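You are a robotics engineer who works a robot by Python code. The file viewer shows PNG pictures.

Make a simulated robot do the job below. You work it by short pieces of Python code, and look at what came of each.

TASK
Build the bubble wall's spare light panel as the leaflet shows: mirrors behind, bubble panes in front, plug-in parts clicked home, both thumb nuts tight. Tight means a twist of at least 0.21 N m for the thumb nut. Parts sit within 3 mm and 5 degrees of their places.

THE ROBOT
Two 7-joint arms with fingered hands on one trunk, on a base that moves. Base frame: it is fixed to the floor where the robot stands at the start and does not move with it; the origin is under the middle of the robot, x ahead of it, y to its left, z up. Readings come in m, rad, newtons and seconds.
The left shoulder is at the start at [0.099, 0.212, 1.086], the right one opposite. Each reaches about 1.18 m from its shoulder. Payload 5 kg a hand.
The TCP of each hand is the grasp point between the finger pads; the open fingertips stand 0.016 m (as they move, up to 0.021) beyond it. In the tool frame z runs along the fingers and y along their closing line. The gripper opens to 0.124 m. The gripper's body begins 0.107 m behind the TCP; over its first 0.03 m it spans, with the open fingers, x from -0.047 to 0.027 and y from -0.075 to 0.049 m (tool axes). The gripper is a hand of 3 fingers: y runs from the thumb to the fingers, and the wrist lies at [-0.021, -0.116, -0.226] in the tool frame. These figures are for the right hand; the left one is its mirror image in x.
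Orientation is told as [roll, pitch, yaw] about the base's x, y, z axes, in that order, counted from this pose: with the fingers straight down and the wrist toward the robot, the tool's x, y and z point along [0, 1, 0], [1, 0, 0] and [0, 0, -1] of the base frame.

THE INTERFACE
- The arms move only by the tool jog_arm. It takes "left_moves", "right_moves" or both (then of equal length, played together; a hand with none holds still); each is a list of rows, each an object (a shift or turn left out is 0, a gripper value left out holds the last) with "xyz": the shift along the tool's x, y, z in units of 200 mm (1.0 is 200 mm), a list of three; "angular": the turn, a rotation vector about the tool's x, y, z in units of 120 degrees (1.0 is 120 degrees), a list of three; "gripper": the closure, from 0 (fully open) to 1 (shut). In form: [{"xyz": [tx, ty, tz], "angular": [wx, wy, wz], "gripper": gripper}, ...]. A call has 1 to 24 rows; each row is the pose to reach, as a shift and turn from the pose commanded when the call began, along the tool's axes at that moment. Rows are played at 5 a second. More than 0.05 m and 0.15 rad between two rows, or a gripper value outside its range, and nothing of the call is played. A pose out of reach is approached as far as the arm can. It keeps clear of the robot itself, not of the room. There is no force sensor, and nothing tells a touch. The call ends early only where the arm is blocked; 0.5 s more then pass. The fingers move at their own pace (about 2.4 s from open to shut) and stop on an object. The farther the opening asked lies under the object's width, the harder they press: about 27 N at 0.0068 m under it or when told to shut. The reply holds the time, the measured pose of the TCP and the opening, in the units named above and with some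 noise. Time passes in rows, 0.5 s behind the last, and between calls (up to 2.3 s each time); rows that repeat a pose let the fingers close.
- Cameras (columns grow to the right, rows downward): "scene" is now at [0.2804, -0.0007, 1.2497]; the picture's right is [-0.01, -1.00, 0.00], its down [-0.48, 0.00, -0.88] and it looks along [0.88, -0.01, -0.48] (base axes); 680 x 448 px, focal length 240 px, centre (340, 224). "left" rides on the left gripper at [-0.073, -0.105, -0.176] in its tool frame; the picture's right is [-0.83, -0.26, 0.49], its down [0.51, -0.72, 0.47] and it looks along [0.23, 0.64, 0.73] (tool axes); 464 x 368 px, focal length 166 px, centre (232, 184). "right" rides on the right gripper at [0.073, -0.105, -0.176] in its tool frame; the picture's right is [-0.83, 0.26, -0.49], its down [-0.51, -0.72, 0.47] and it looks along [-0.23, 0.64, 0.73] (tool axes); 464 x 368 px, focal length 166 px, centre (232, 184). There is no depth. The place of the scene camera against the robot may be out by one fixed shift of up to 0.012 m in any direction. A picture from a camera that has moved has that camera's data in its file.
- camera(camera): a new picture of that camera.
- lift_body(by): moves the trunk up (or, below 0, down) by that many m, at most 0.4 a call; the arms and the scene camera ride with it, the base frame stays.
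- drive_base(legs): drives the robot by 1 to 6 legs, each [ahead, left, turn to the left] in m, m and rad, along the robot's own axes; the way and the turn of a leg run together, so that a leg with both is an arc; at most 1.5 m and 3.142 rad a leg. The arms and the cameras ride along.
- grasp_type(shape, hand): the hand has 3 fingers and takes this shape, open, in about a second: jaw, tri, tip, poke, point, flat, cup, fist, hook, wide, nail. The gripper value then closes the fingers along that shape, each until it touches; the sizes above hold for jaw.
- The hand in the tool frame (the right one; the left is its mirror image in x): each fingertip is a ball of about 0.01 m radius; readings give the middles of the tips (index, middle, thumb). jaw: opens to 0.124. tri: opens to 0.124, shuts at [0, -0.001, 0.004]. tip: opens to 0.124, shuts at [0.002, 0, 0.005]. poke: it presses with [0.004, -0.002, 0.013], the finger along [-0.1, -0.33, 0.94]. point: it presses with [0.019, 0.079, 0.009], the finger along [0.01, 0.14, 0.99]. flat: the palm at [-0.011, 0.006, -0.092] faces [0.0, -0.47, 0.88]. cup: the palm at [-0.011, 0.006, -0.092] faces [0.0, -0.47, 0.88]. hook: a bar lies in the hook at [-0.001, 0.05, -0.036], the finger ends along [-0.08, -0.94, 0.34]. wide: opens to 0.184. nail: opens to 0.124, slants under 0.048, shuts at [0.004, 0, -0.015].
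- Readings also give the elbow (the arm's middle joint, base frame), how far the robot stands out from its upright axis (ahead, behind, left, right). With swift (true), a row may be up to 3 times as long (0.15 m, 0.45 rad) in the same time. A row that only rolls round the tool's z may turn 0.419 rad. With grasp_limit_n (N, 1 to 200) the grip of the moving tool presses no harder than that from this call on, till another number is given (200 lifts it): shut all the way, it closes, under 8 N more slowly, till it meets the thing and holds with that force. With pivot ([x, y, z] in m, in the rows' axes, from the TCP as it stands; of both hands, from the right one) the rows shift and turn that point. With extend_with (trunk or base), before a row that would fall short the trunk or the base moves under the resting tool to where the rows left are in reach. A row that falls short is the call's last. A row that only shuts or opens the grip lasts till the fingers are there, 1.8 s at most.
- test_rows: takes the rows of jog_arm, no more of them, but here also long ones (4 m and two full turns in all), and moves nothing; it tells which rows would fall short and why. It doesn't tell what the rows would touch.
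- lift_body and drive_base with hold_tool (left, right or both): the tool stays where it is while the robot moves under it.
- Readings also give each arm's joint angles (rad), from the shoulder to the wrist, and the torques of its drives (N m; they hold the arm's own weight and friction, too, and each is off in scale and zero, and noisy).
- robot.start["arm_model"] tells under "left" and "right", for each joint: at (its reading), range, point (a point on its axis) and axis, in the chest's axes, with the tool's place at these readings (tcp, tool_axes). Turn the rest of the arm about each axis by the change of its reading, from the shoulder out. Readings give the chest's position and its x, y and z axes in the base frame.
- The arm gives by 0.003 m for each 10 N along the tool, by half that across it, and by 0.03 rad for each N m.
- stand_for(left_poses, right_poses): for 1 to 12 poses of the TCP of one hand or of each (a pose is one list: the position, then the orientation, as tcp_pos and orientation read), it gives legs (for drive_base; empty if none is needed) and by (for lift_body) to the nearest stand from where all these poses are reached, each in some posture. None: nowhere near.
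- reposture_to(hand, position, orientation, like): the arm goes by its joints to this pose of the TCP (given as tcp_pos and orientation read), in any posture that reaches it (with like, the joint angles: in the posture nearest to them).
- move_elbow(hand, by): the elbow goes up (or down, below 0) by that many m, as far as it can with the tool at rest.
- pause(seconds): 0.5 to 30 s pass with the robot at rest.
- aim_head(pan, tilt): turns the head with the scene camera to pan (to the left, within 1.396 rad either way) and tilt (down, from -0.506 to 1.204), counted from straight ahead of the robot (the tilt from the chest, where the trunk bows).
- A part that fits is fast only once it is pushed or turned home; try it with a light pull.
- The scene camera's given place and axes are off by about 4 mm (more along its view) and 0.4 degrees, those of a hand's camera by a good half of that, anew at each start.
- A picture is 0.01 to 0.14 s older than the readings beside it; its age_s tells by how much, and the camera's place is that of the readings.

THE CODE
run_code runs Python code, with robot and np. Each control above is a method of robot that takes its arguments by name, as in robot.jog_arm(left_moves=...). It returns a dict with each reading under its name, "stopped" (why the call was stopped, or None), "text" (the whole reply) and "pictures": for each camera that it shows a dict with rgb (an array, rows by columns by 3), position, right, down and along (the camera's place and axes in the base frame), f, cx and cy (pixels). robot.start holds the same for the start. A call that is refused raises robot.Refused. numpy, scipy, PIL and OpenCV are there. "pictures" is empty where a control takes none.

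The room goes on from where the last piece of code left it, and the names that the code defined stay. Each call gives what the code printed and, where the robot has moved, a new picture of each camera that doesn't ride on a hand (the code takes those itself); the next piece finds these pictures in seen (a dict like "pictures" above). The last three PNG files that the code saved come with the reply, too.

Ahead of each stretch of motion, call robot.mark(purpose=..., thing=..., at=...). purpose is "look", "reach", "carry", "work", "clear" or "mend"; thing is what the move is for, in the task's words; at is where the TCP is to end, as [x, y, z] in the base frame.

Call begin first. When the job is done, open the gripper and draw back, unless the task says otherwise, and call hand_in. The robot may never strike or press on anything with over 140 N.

Request:
begin()

```text
The code runs in /workdir/runs/start0.
time: 0.0
left_tcp_pos: [0.7212, 0.2069, 1.1437]
left_orientation: [0.0, -0.001, 0.0]
left_opening: 0.1236
left_shape: jaw
left_fingertips: [[-0.009, 0.0701, 0.0043], [0.0155, 0.0703, 0.0051], [-0.0001, -0.0723, 0.0027]]
left_joint angles: [2.039, 0.719, -0.67, 1.941, 1.091, -2.011, 0.841]
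left_joint torques: [37.95, 4.89, 12.19, -1.05, -0.74, 1.32, -0.13]
left_elbow: [0.4716, 0.5106, 1.0544]
right_tcp_pos: [0.544, -0.3807, 1.1828]
right_orientation: [-0.001, 0.001, 0.001]
right_opening: 0.1237
right_shape: jaw
right_fingertips: [[0.0093, 0.0709, 0.0043], [-0.0151, 0.0717, 0.0054], [-0.0003, -0.0711, 0.002]]
right_joint angles: [1.939, 1.194, -0.36, 2.159, -1.642, 2.011, -2.381]
right_joint torques: [27.94, 4.97, 12.64, -3.58, -0.69, -0.84, -0.54]
right_elbow: [0.29, -0.6513, 1.07]
trunk travel left (down, up): [-0.275, 0.288]
robot x, y, heading: [-0.0005, 0.0021, 0.001]
stands out: [0.816, 0.297, 0.606, 0.747]
chest position: [0.0819, 0.0002, 1.0977]
chest axes: [[0.8074, 0.0, -0.59], [0.0, 1.0, 0.0], [0.59, 0.0, 0.8074]]
head pan, tilt: [-0.007, 0.501]
at 0 s; pictures: scene
```

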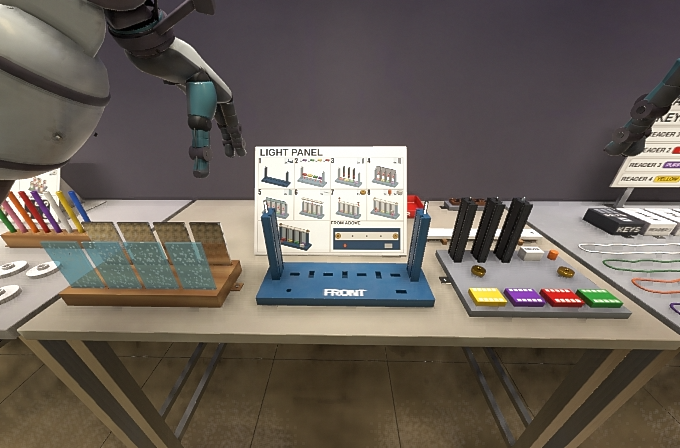

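```python
from PIL import Image
import numpy as np, json
print(robot.start.keys())
for k,v in robot.start.items():
    if k not in('pictures','text'): print(k, v)
def save(p,name,box=None,s=1):
    im=Image.fromarray(p['rgb'] if isinstance(p,dict) else p)
    if box: im=im.crop(box)
    im=im.resize((int(im.width*s),int(im.height*s)),Image.BICUBIC)
    im.save(name)
P={}
for c in ['scene','left','right']:
    r=robot.camera(camera=c); P[c]=r['pictures'][c]
    print(c,{k:v for k,v in P[c].items() if k!='rgb'})
save(P['scene'],'a.png',(240,135,440,320),6)
save(P['left'],'b.png',None,2)
save(P['right'],'c.png',None,2)
```

```text
dict_keys(['stopped', 'text', 'time', 'left_tcp_pos', 'left_orientation', 'left_opening', 'left_shape', 'left_fingertips', 'left_joint angles', 'left_joint torques', 'left_elbow', 'right_tcp_pos', 'right_orientation', 'right_opening', 'right_shape', 'right_fingertips', 'right_joint angles', 'right_joint torques', 'right_elbow', 'trunk travel left (down, up)', 'robot x, y, heading', 'stands out', 'chest position', 'chest axes', 'head pan, tilt', 'pictures', 'arm_model'])
stopped None
time 0.0
left_tcp_pos [0.7212, 0.2069, 1.1437]
left_orientation [0.0, -0.001, 0.0]
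left_opening 0.1236
left_shape jaw
left_fingertips [[-0.009, 0.0701, 0.0043], [0.0155, 0.0703, 0.0051], [-0.0001, -0.0723, 0.0027]]
left_joint angles [2.039, 0.719, -0.67, 1.941, 1.091, -2.011, 0.841]
left_joint torques [37.95, 4.89, 12.19, -1.05, -0.74, 1.32, -0.13]
left_elbow [0.4716, 0.5106, 1.0544]
right_tcp_pos [0.544, -0.3807, 1.1828]
right_orientation [-0.001, 0.001, 0.001]
right_opening 0.1237
right_shape jaw
right_fingertips [[0.0093, 0.0709, 0.0043], [-0.0151, 0.0717, 0.0054], [-0.0003, -0.0711, 0.002]]
right_joint angles [1.939, 1.194, -0.36, 2.159, -1.642, 2.011, -2.381]
right_joint torques [27.94, 4.97, 12.64, -3.58, -0.69, -0.84, -0.54]
right_elbow [0.29, -0.6513, 1.07]
trunk travel left (down, up) [-0.275, 0.288]
robot x, y, heading [-0.0005, 0.0021, 0.001]
stands out [0.816, 0.297, 0.606, 0.747]
chest position [0.0819, 0.0002, 1.0977]
chest axes [[0.8074, 0.0, -0.59], [0.0, 1.0, 0.0], [0.59, 0.0, 0.8074]]
head pan, tilt [-0.007, 0.501]
arm_model {'left': {'at': [2.03942, 0.7196, -0.67056, 1.94098, 1.09048, -2.0101, 0.84055], 'range': [[-1.15192, 2.96706], [-0.40143, 2.56563], [-2.56563, 2.56563], [0.03491, 2.51327], [-2.86234, 2.86234], [-2.00713, 2.00713], [-3.00197, 3.00197]], 'point': [[0.02, 0.1279, 0.0], [0.02, 0.2117, 0.0], [0.1163, 0.3063, 0.0487], [0.3414, 0.5102, 0.1942], [0.3312, 0.431, 0.3162], [0.2616, 0.2285, 0.5268], [0.3142, 0.2285, 0.5108]], 'axis': [[0.0, -1.0, 0.0], [-0.4517, 0.0, 0.8922], [-0.671, -0.6591, -0.3397], [0.7414, -0.5892, -0.3212], [0.2319, 0.6741, -0.7012], [-0.2159, -0.6672, -0.7129], [-0.9571, 0.0, 0.2899]], 'slides': [False, False, False, False, False, False, False], 'tcp': [0.4881, 0.2072, 0.413], 'tool_axes': [[-0.0001, 1.0, -0.0002], [0.8075, 0.0002, 0.5899], [0.5899, -0.0001, -0.8075]]}, 'right': {'at': [1.93941, 1.19398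, -0.35954, 2.15897, -1.6427, 2.00992, -2.38133], 'range': [[-1.15192, 2.96706], [-0.40143, 2.56563], [-2.56563, 2.56563], [0.03491, 2.51327], [-2.86234, 2.86234], [-2.00713, 2.00713], [-3.00197, 3.00197]], 'point': [[0.02, -0.128, 0.0], [0.02, -0.2117, 0.0], [0.0692, -0.3452, 0.019], [0.183, -0.6519, 0.099], [0.162, -0.589, 0.2288], [0.0968, -0.4017, 0.4543], [0.1494, -0.4017, 0.4384]], 'axis': [[0.0, -1.0, 0.0], [0.3603, 0.0, -0.9328], [0.3432, -0.9299, 0.1325], [-0.9387, -0.3444, 0.0147], [-0.217, 0.6237, 0.751], [-0.1996, 0.7247, -0.6595], [0.9571, 0.0001, -0.2896]], 'slides': [False, False, False, False, False, False, False], 'tcp': [0.3234, -0.3804, 0.3406], 'tool_axes': [[-0.0001, 1.0, 0.0], [0.8073, 0.0001, 0.5901], [0.5901, 0.0, -0.8073]]}}
scene {'position': array([ 2.8040e-01, -7.0000e-04,  1.2497e+00]), 'right': array([-0.0075, -1.    ,  0.    ]), 'down': array([-0.4799,  0.0036, -0.8773]), 'along': array([ 0.8773, -0.0066, -0.48  ]), 'f': 239.5, 'cx': 340.0, 'cy': 224.0, 'age_s': 0.034}
left {'position': array([0.6158, 0.1361, 1.3202]), 'right': array([-0.2612, -0.8314, -0.4905]), 'down': array([-0.722 ,  0.5055, -0.4724]), 'along': array([ 0.6406,  0.2308, -0.7323]), 'f': 165.5, 'cx': 232.0, 'cy': 184.0, 'age_s': 0.025}
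right {'position': array([ 0.4405, -0.3081,  1.3571]), 'right': array([ 0.2613, -0.8307,  0.4915]), 'down': array([-0.7196, -0.507 , -0.4744]), 'along': array([ 0.6433, -0.2298, -0.7303]), 'f': 165.5, 'cx': 232.0, 'cy': 184.0, 'age_s': 0.029}
at 0 s; pictures: a.png, b.png, c.png
```

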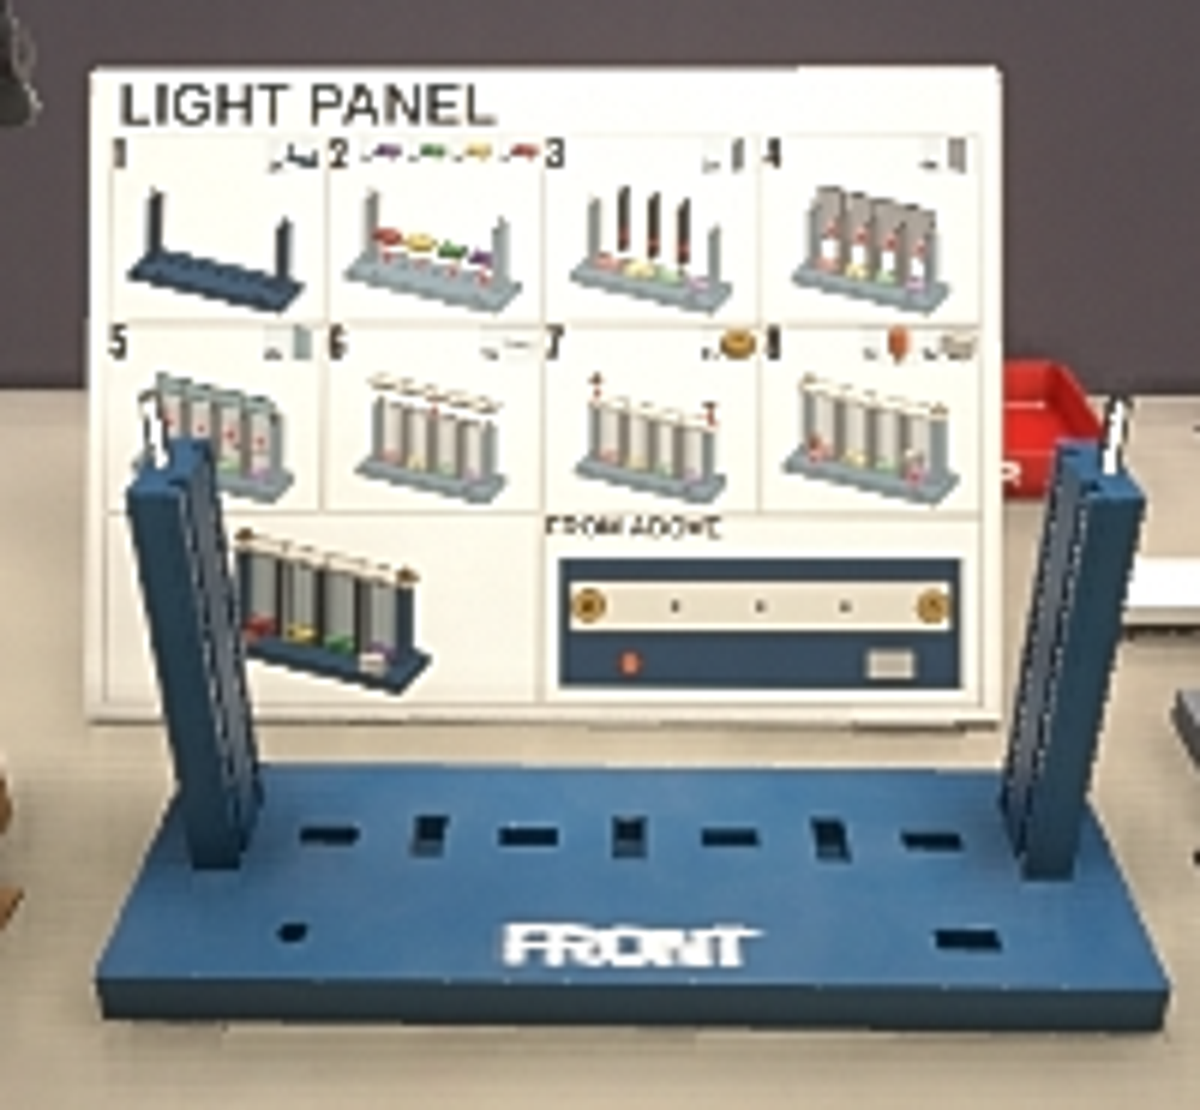

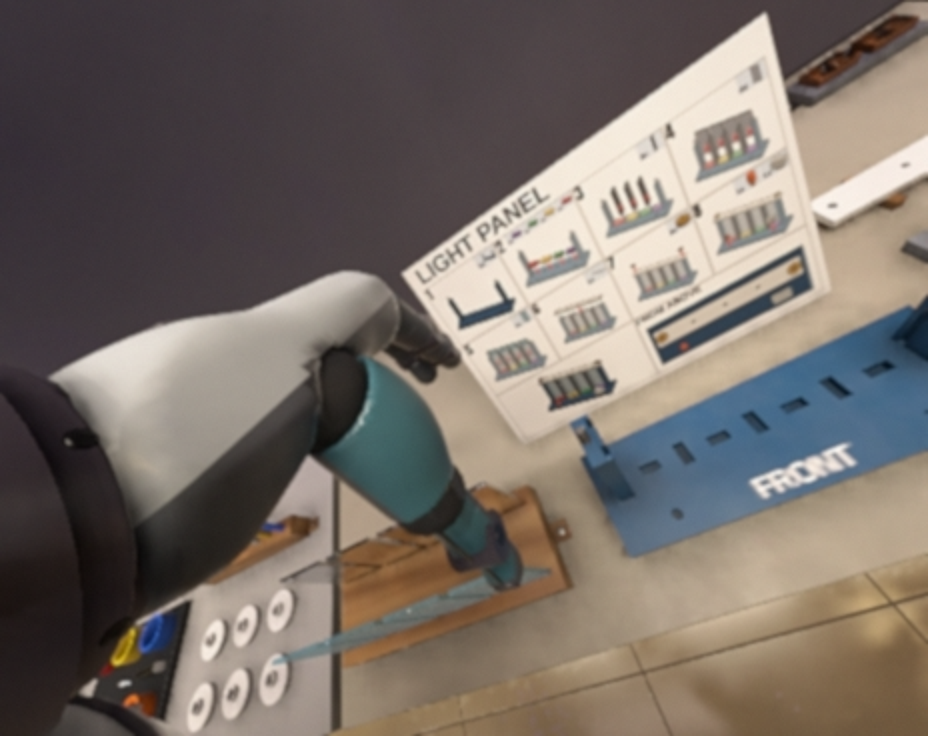

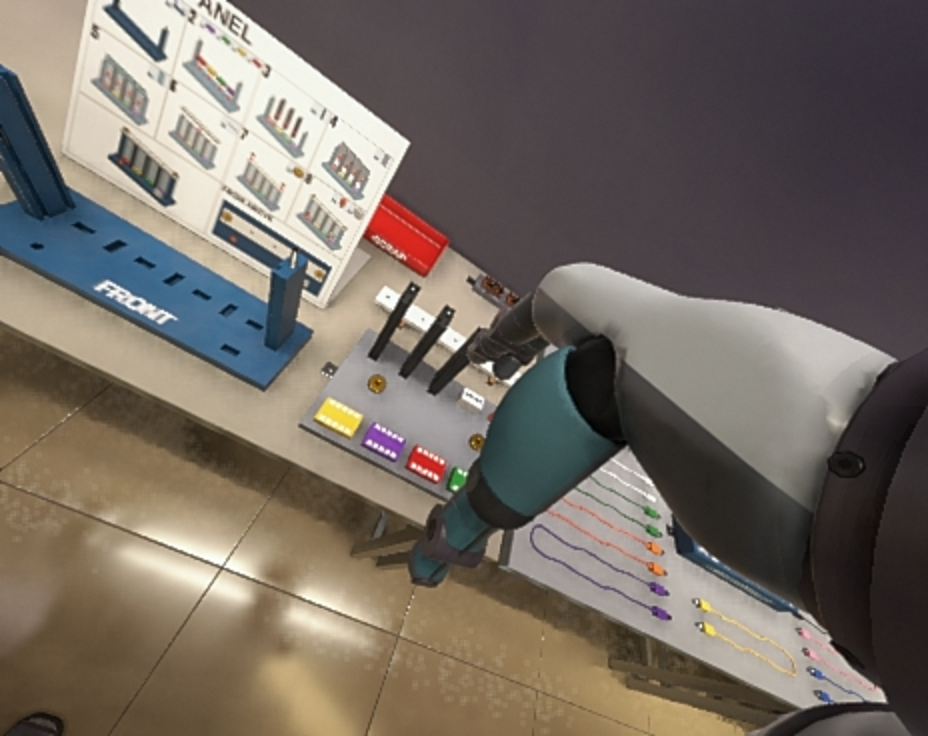

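```python
def avg(c,n=6):
    ps=[robot.camera(camera=c)['pictures'][c] for _ in range(n)]
    p=dict(ps[-1]); p['rgb']=np.mean([q['rgb'].astype(float) for q in ps],0).round().astype(np.uint8)
    for k in ['position','right','down','along']: p[k]=np.mean([q[k] for q in ps],0)
    return p
S0=avg('scene'); 
save(S0,'a.png',(400,180,640,330),6)
save(S0,'b.png',(30,200,260,320),6)
save(S0,'c.png',(250,140,415,260),8)
print(robot.camera(camera='scene')['text'])
```

```text
taken
at 0 s; pictures: a.png, b.png, c.png
```

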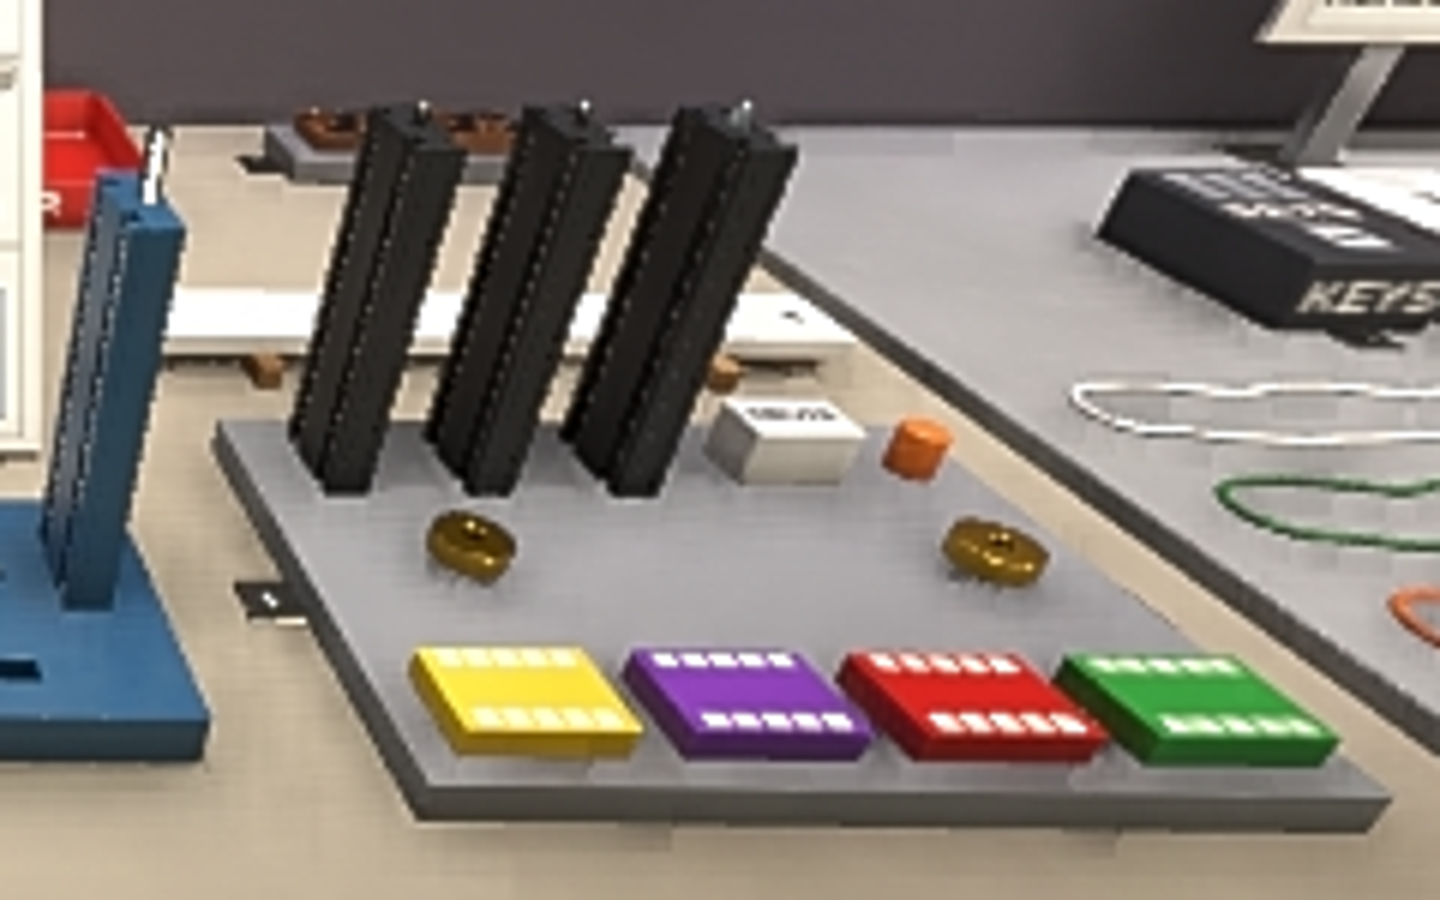

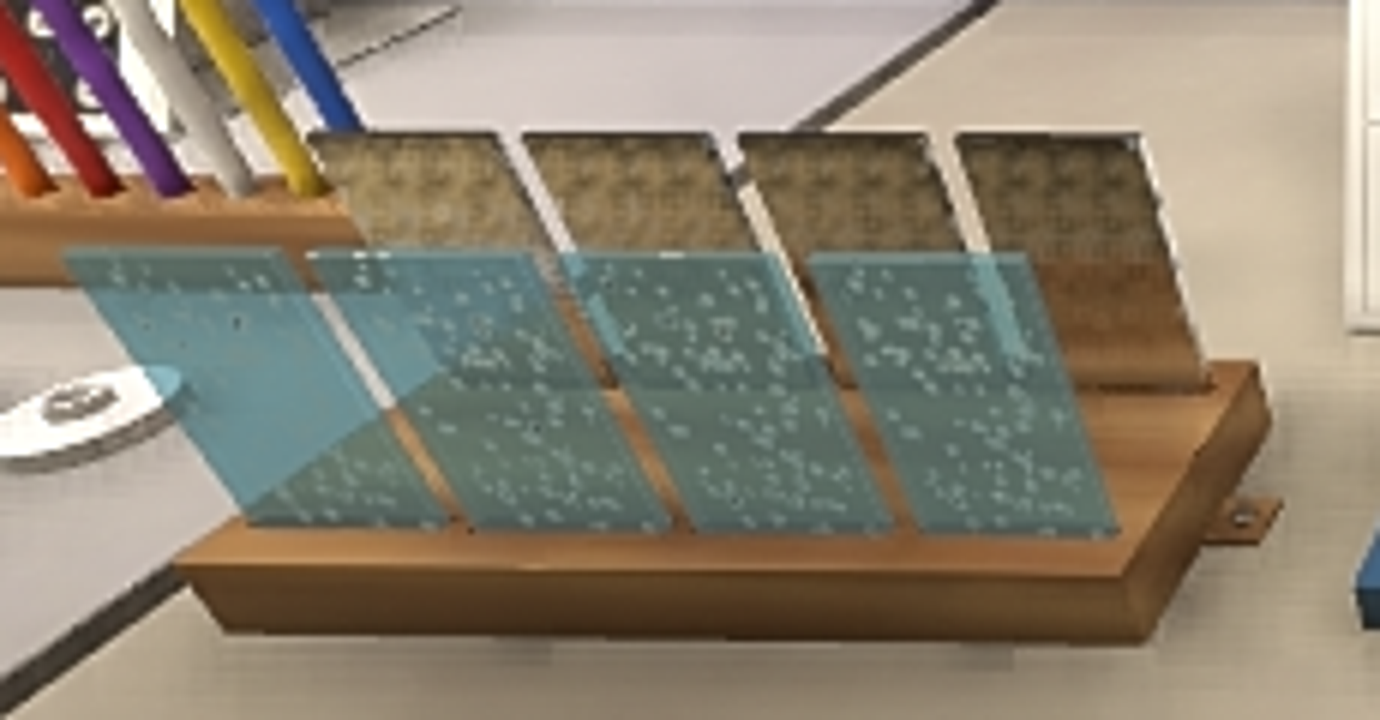

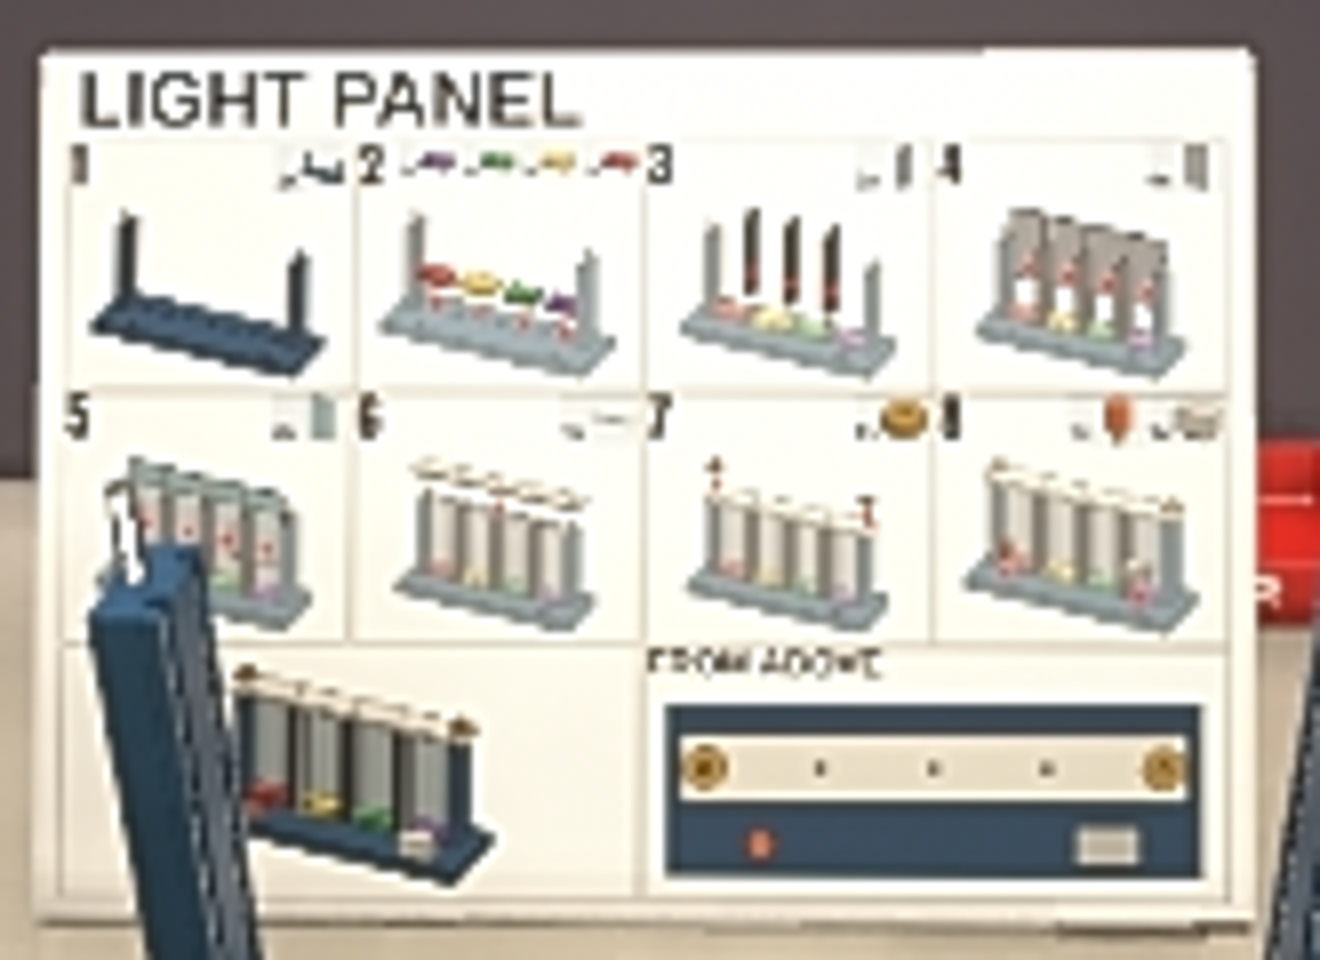

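```python
import cv2
from PIL import ImageDraw
from scipy.spatial.transform import Rotation as Rot
from scipy.optimize import least_squares
np.set_printoptions(precision=4,suppress=True,linewidth=160)
L0=avg('left'); R0=avg('right')
def camR(p):
    M=np.array([p['right'],p['down'],p['along']]).T
    u,_,vt=np.linalg.svd(M); return u@vt
def proj(p,X):
    X=np.atleast_2d(np.array(X,float)); c=(X-p['position'])@camR(p)
    return np.stack([p['cx']+p['f']*c[:,0]/c[:,2],p['cy']+p['f']*c[:,1]/c[:,2]],1)
def ray(p,uv):
    d=camR(p)@np.array([(uv[0]-p['cx'])/p['f'],(uv[1]-p['cy'])/p['f'],1]); return d/np.linalg.norm(d)
def onz(p,uv,z,ax=2):
    d=ray(p,uv); return p['position']+d*(z-p['position'][ax])/d[ax]
def tri(*obs):
    A=np.zeros((3,3));b=np.zeros(3)
    for p,uv in obs:
        d=ray(p,uv);M=np.eye(3)-np.outer(d,d);A+=M;b+=M@p['position']
    X=np.linalg.solve(A,b)
    return X,[np.round(proj(p,X)[0]-uv,1) for p,uv in obs]
def view(p,name,box=None,s=None,segs=None,pts=None,gain=1,gam=1,grid=10):
    a=p['rgb'] if isinstance(p,dict) else p
    if gain!=1 or gam!=1: a=(np.clip((a/255.)**gam*gain,0,1)*255).astype(np.uint8)
    im=Image.fromarray(a)
    if box is None: box=(0,0,im.width,im.height)
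    box=[int(round(b)) for b in box]
    if s is None: s=max(1,int(min(1400/(box[2]-box[0]),1100/(box[3]-box[1]))))
    im=im.crop(box); im=im.resize((im.width*s,im.height*s),Image.BICUBIC)
    d=ImageDraw.Draw(im)
    T=lambda uv:((uv[0]-box[0])*s,(uv[1]-box[1])*s)
    if grid:
        g=grid if s>=4 else grid*5
        for u in range(-(-box[0]//g)*g,box[2],g):
            d.line([T((u,box[1])),((u-box[0])*s,8)],fill=(255,0,255)); d.text(((u-box[0])*s+2,8),str(u),fill=(255,0,255))
            for v in range(-(-box[1]//g)*g,box[3],g):
                x,y=T((u,v)); d.point([(x,y),(x+1,y),(x-1,y),(x,y+1),(x,y-1)],fill=(255,0,255))
        for v in range(-(-box[1]//g)*g,box[3],g):
            d.line([T((box[0],v)),(8,(v-box[1])*s)],fill=(255,0,255)); d.text((10,(v-box[1])*s-5),str(v),fill=(255,0,255))
    if segs is not None:
        for sg in segs:
            if ((np.array(sg[:2])-p['position'])@p['along']).min()<0.02: continue
            q=proj(p,np.array(sg[:2])); d.line([T(q[0]),T(q[1])],fill=sg[2] if len(sg)>2 else (0,255,0))
    if pts is not None:
        for q in proj(p,pts):
            x,y=T(q); d.line([(x-5,y),(x+5,y)],fill=(255,0,0)); d.line([(x,y-5),(x,y+5)],fill=(255,0,0))
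    im.save(name); return im
view(L0,'a.png',(270,130,464,300))
view(R0,'b.png',(0,20,180,205))
view(R0,'c.png',(140,110,290,260))
```

```text
at 0 s; pictures: a.png, b.png, c.png
```

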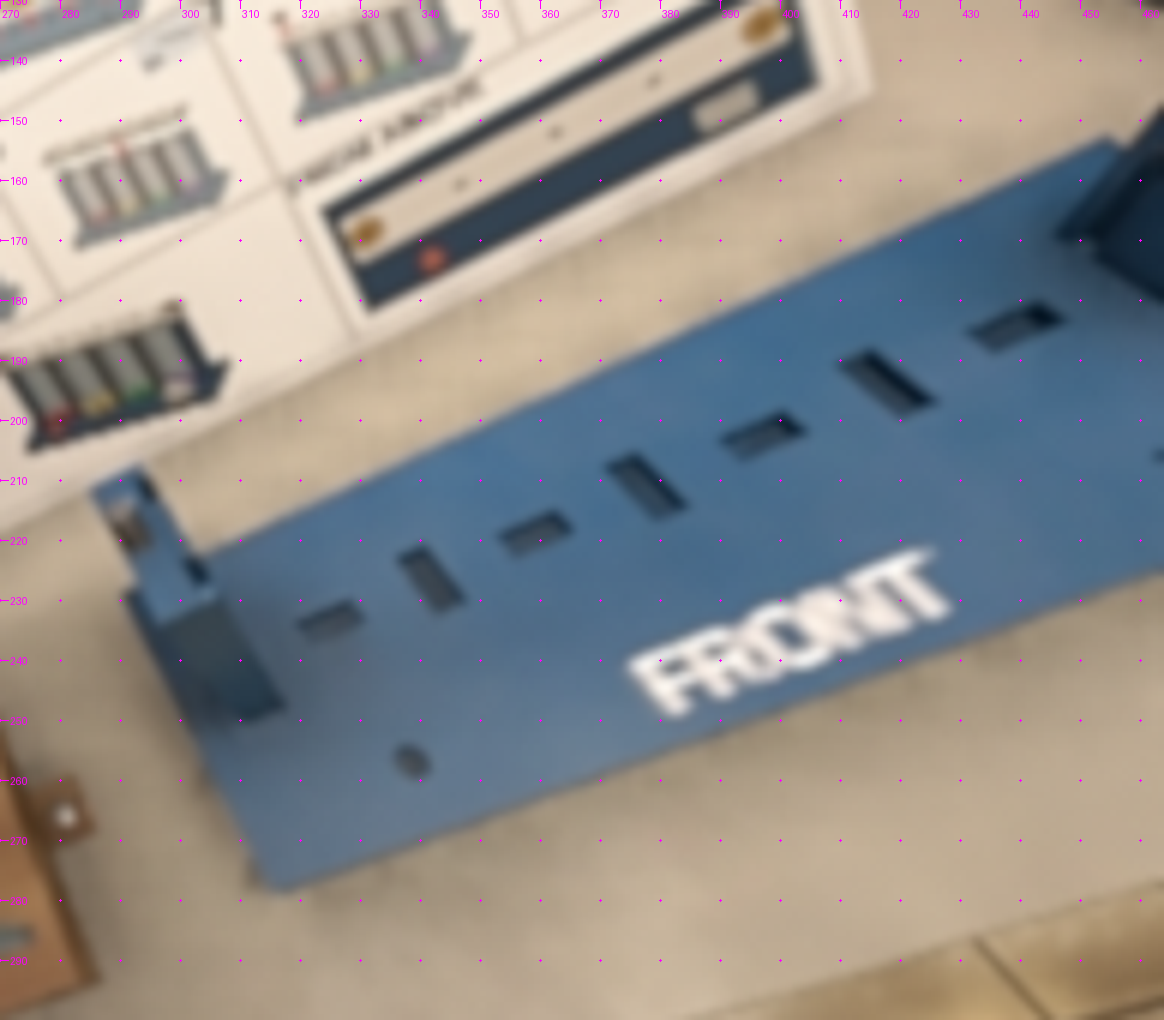

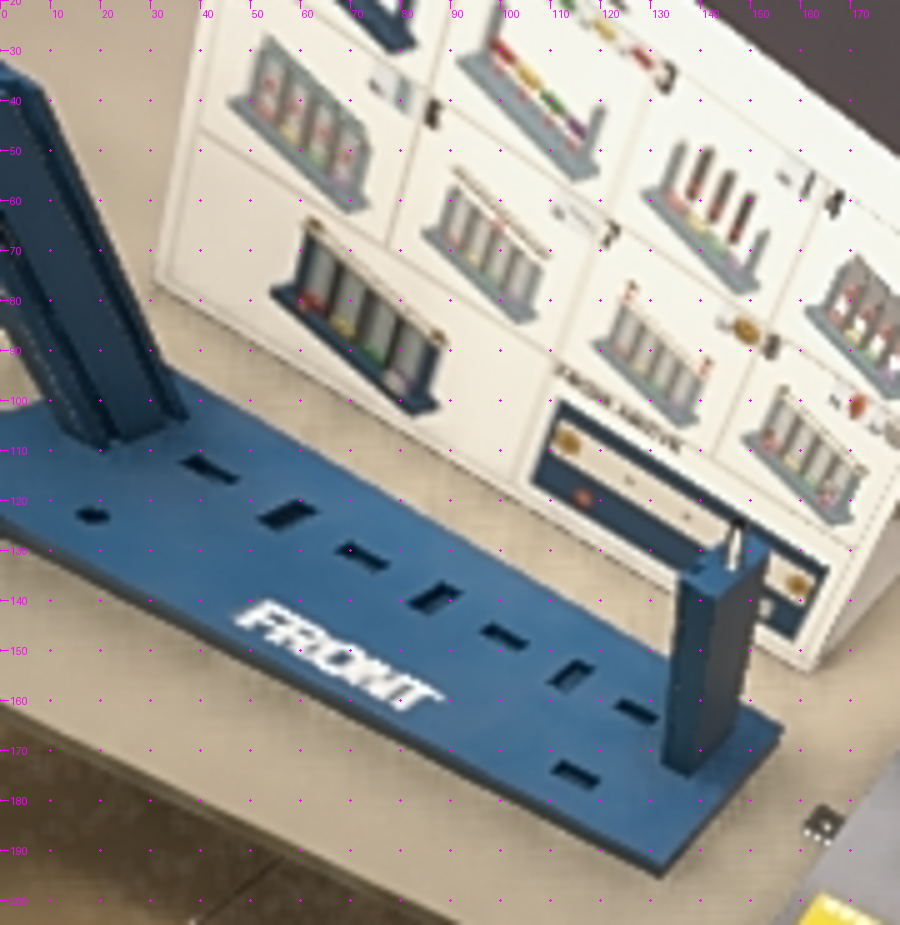

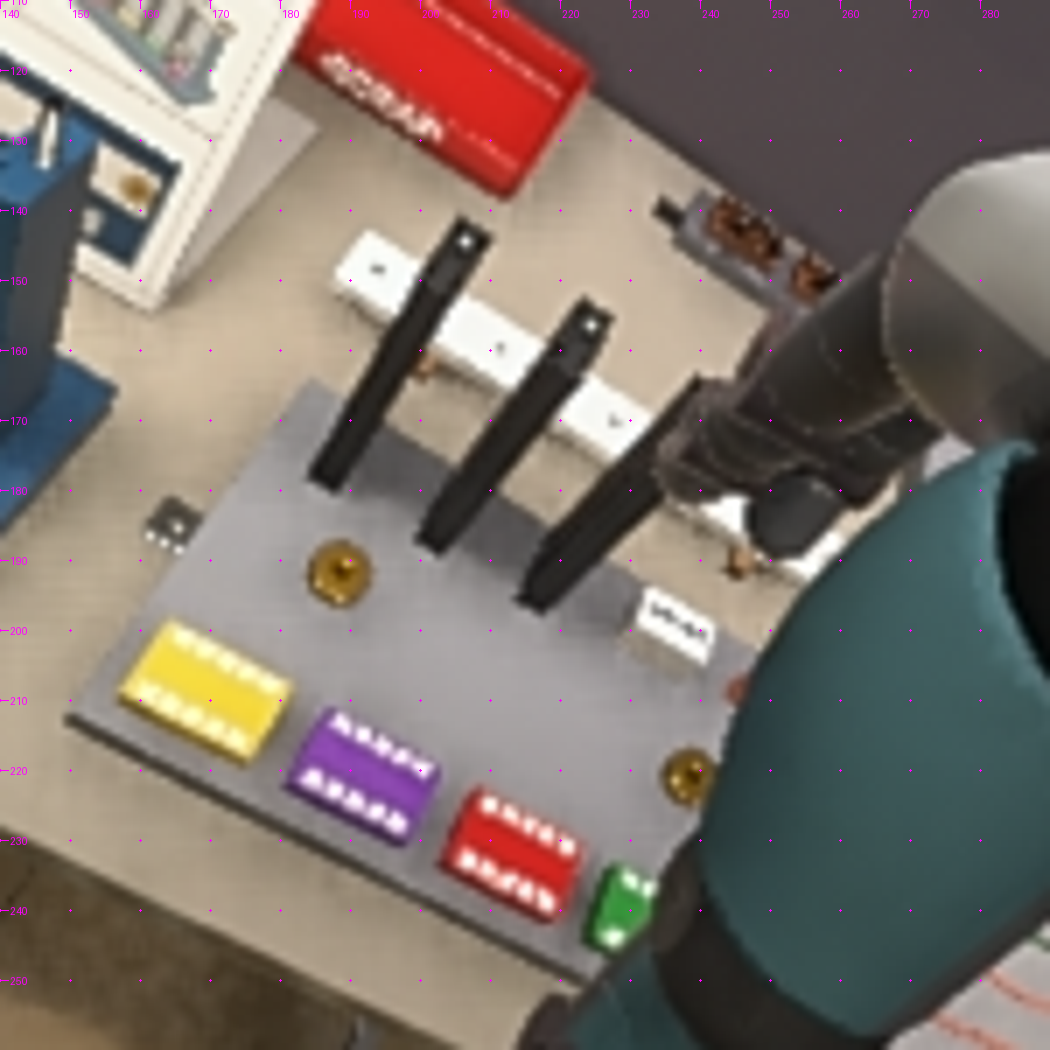

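```python
obs={
'led1':[(294.8,274.0),(325,233.5),(41.8,114)],
'p1':[(311.5,274.3),(341.8,226.5),(57.3,123)],
'led2':[(328,274.3),(359.3,218.8),(72.3,131.2)],
'p2':[(344.8,274.5),(377.6,211),(87,139.6)],
'led3':[(361.5,274.5),(397.2,202.3),(100.8,147.4)],
'p3':[(378.3,274.7),(417.8,193.8),(114.3,155)],
'led4':[(395.2,275),(439.3,184.5),(127.3,162.2)],
'round':[(288.7,290.3),(338.5,257),(18.5,123)],
'rect':[(401.2,291.5),None,(115,175)],
'FL':[(256.2,298),(315.5,279.3),None],
'FR':[(434.8,299.7),None,(132,193.5)],
'BR':[None,(455,152.3),(156.7,165.5)],
'studRtop':[(426.3,201.5),None,(147.5,124.5)],
'studRbase':[(425,214),None,(146.5,133.5)],
'studLbase':[(267,213),(290.8,218.5),None],
'nut1':[(478.5,270.5),None,(188.5,191.7)],
'nut2':[(566,271.2),None,(238.5,220.8)],
'pin1':[(470.7,197.8),None,(206.5,144.5)],
'pin2':[(497.5,197.7),None,(224.4,156.3)],
'trayFL':[(469,311.3),None,(149.3,211.7)],
'trayBL':[(436.3,250.3),None,(184,164)],
'yelBL':[(468.3,287.8),None,(164,198.3)],
'yelFR':[(507.3,301.8),None,(175.5,218.8)],
'yelFL':[(475.3,301.8),None,(156.8,209)],
'yelBR':[(498.3,288),None,(182,207.5)],
}
cams=[S0,L0,R0]
for k,v in obs.items():
    o=[(c,np.array(u)) for c,u in zip(cams,v) if u is not None]
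    X,r=tri(*o); print(k,X,r, tri(*o[1:])[0] if len(o)==3 else '')
```

```text
led1 [0.7236 0.1036 0.8748] [array([-0.2, -0.9]), array([-0.2,  0.1]), array([0.1, 0.9])] [0.7233 0.1031 0.8781]
p1 [0.7224 0.0642 0.8747] [array([-0.3, -0.9]), array([-0.1,  0. ]), array([0.1, 0.9])] [0.7222 0.0642 0.8777]
led2 [0.7219 0.0252 0.8753] [array([-0.3, -1. ]), array([-0.2,  0. ]), array([0.1, 1. ])] [0.7217 0.0253 0.8786]
p2 [ 0.7214 -0.0142  0.8745] [array([-0.5, -0.9]), array([-0.1, -0.2]), array([-0. ,  0.9])] [ 0.7214 -0.0136  0.8772]
led3 [ 0.7206 -0.0535  0.8752] [array([-0.6, -1. ]), array([-0.,  0.]), array([0.1, 0.9])] [ 0.7206 -0.0527  0.8781]
p3 [ 0.7196 -0.0927  0.8751] [array([-0.7, -1. ]), array([ 0. , -0.3]), array([-0.,  1.])] [ 0.7198 -0.0916  0.8777]
led4 [ 0.7191 -0.1319  0.8749] [array([-1. , -1.1]), array([ 0.2, -0.4]), array([-0. ,  1.2])] [ 0.7194 -0.1303  0.8777]
round [0.6706 0.108  0.874 ] [array([ 0.1, -0.8]), array([-0.4,  0.1]), array([-0.1,  0.8])] [0.6707 0.1072 0.877 ]
rect [ 0.6654 -0.134   0.8753] [array([-0.9, -1.3]), array([0. , 1.2])] 
FL [0.6492 0.1729 0.8711] [array([ 0., -0.]), array([-0.,  0.])] 
FR [ 0.6412 -0.1986  0.8748] [array([-0.9, -1.1]), array([0., 1.])] 
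BR [ 0.7614 -0.199   0.8781] [array([-0.1, -0.3]), array([-0.2,  0.1])] 
studRtop [ 0.7166 -0.1734  1.0632] [array([-0.6, -0.9]), array([0.1, 1.1])] 
studRbase [ 0.7157 -0.1748  1.0364] [array([-0.7, -1.1]), array([0.1, 1.2])] 
studLbase [0.7304 0.1479 1.0303] [array([ 0., -0.]), array([-0.,  0.])] 
nut1 [ 0.7263 -0.3294  0.8832] [array([-1.6, -1.7]), array([0. , 1.6])] 
nut2 [ 0.7174 -0.5259  0.8882] [array([-2.9, -2.1]), array([0.1, 1.9])] 
pin1 [ 0.7884 -0.3011  1.042 ] [array([-0.9, -1.2]), array([-0. ,  1.3])] 
pin2 [ 0.7849 -0.3594  1.0439] [array([-1.2, -1.4]), array([-0. ,  1.5])] 
trayFL [ 0.6213 -0.2627  0.8631] [array([-1.2, -1.3]), array([-0. ,  1.1])] 
trayBL [ 0.8246 -0.2675  0.8724] [array([-1. , -1.3]), array([0. , 1.2])] 
yelBL [ 0.667  -0.2773  0.884 ] [array([-1.4, -1.5]), array([-0. ,  1.4])] 
yelFR [ 0.6268 -0.3353  0.885 ] [array([-2. , -1.9]), array([-0. ,  1.6])] 
yelFL [ 0.6317 -0.2766  0.8787] [array([-1.2, -1.3]), array([-0. ,  1.1])] 
yelBR [ 0.6632 -0.3362  0.8891] [array([-2.4, -2.4]), array([-0. ,  2.1])]
at 0 s; pictures: none, as the robot has not moved
```

```python
def adj(p,e):
    "camera corrected by shift e[:3] (camera axes) and turn e[3:6] (camera axes)"
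    q=dict(p); R=camR(p); q['position']=p['position']+R@np.array(e[:3]); R2=R@Rot.from_rotvec(e[3:6]).as_matrix()
    q['right'],q['down'],q['along']=R2.T; return q
keys=[k for k in obs]
X0=np.array([tri(*[(c,np.array(u)) for c,u in zip(cams,obs[k]) if u is not None])[0] for k in keys])
def res(x):
    cs=[adj(c,x[6*i:6*i+6]) for i,c in enumerate(cams)]; X=x[18:].reshape(-1,3); r=[]
    for k,Xk in zip(keys,X):
        for c,u in zip(cs,obs[k]):
            if u is not None: r+=list((proj(c,Xk)[0]-u)/0.3)
    r+=list(x[:3]/0.008)+list(x[3:6]/0.006)
    for i in (1,2): r+=list(x[6*i:6*i+3]/0.002)+list(x[6*i+3:6*i+6]/0.004)
    zs=X[[keys.index(k) for k in ['led1','p1','led2','p2','led3','p3','led4','round','rect','FL','FR','BR']],2]; r+=list((zs-zs.mean())/0.0003)
    r+=[(X[keys.index('nut1'),2]-X[keys.index('nut2'),2])/0.0005,(X[keys.index('pin1'),2]-X[keys.index('pin2'),2])/0.0005,(X[keys.index('trayFL'),2]-X[keys.index('trayBL'),2])/0.001]
    zs=X[[keys.index(k) for k in ['yelBL','yelFR','yelFL','yelBR']],2]; r+=list((zs-zs.mean())/0.0005)
    return np.array(r)
s=least_squares(res,np.r_[np.zeros(18),X0.ravel()],loss='soft_l1')
E=s.x[:18].reshape(3,6); print(E, s.cost)
for k,Xk in zip(keys,s.x[18:].reshape(-1,3)): print(k,Xk)
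Sa,La,Ra=[adj(c,e) for c,e in zip(cams,E)]
def ortho(p,name,z,xr,yr,res=0.0003,gain=1,gam=1,grid=0.01,pts=None,show=True):
    "plan view: up = +x, right = -y"
    xs=np.arange(xr[1],xr[0],-res); ys=np.arange(yr[1],yr[0],-res)
    Y,X=np.meshgrid(ys,xs); uv=proj(p,np.stack([X.ravel(),Y.ravel(),np.full(X.size,z)],1))-0.5
    a=cv2.remap(p['rgb'],uv[:,0].reshape(X.shape).astype(np.float32),uv[:,1].reshape(X.shape).astype(np.float32),cv2.INTER_CUBIC)
    if gain!=1 or gam!=1: a=(np.clip((a/255.)**gam*gain,0,1)*255).astype(np.uint8)
    im=Image.fromarray(a); d=ImageDraw.Draw(im)
    T=lambda x,y:((yr[1]-y)/res,(xr[1]-x)/res)
    if grid:
        gx=np.arange(np.ceil(xr[0]/grid),xr[1]/grid)*grid; gy=np.arange(np.ceil(yr[0]/grid),yr[1]/grid)*grid
        for x in gx:
            d.text((2,T(x,0)[1]-5),'%d'%round(x*1000),fill=(255,0,255))
            for y in gy:
                u,v=T(x,y); d.point([(u,v),(u+1,v),(u-1,v),(u,v+1),(u,v-1)],fill=(255,0,255))
        for y in gy: d.text((T(0,y)[0]-10,2),'%d'%round(y*1000),fill=(255,0,255))
    if pts is not None:
        for q in pts:
            x,y=T(q[0],q[1]); d.line([(x-5,y),(x+5,y)],fill=(255,0,0)); d.line([(x,y-5),(x,y+5)],fill=(255,0,0))
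    if name: im.save(name)
    return im
def stack(ims,name,horiz=False):
    if horiz:
        o=Image.new('RGB',(sum(i.width for i in ims),max(i.height for i in ims))); x=0
        for i in ims: o.paste(i,(x,0)); x+=i.width
    else:
        o=Image.new('RGB',(max(i.width for i in ims),sum(i.height for i in ims))); y=0
        for i in ims: o.paste(i,(0,y)); y+=i.height
    o.save(name)
zb=s.x[18:].reshape(-1,3)[0,2]
stack([ortho(c,None,zb,(0.635,0.775),(-0.21,0.19)) for c in (Sa,La,Ra)],'a.png')
zy=s.x[18:].reshape(-1,3)[keys.index('yelBL'),2]
stack([ortho(c,None,zy,(0.61,0.84),(-0.6,-0.25)) for c in (Sa,Ra)],'b.png')
```

```text
[[ 0.007  -0.0032  0.0054 -0.0017 -0.0166  0.0013]
 [-0.0005 -0.0004  0.     -0.001  -0.0017  0.0002]
 [-0.0006  0.0007 -0.0002 -0.0029 -0.0014  0.0027]] 21.973806837793866
led1 [0.7237 0.1046 0.8762]
p1 [0.7225 0.0653 0.8761]
led2 [0.7222 0.0264 0.8762]
p2 [ 0.7215 -0.0128  0.8761]
led3 [ 0.721  -0.052   0.8762]
p3 [ 0.72   -0.0909  0.8762]
led4 [ 0.7194 -0.1298  0.8761]
round [0.6707 0.1085 0.8761]
rect [ 0.6661 -0.1322  0.8762]
FL [0.6492 0.1731 0.8761]
FR [ 0.6424 -0.1961  0.8762]
BR [ 0.7619 -0.1987  0.8761]
studRtop [ 0.7182 -0.1715  1.062 ]
studRbase [ 0.7172 -0.1729  1.0354]
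studLbase [0.7301 0.1483 1.033 ]
nut1 [ 0.7292 -0.3267  0.881 ]
nut2 [ 0.7247 -0.5263  0.8811]
pin1 [ 0.7942 -0.2995  1.0377]
pin2 [ 0.793  -0.359   1.0378]
trayFL [ 0.6225 -0.2593  0.8657]
trayBL [ 0.8314 -0.2654  0.8663]
yelBL [ 0.6687 -0.2744  0.884 ]
yelFR [ 0.6293 -0.3326  0.8842]
yelFL [ 0.6306 -0.272   0.8837]
yelBR [ 0.6673 -0.3356  0.8843]
at 0 s; pictures: a.png, b.png
```

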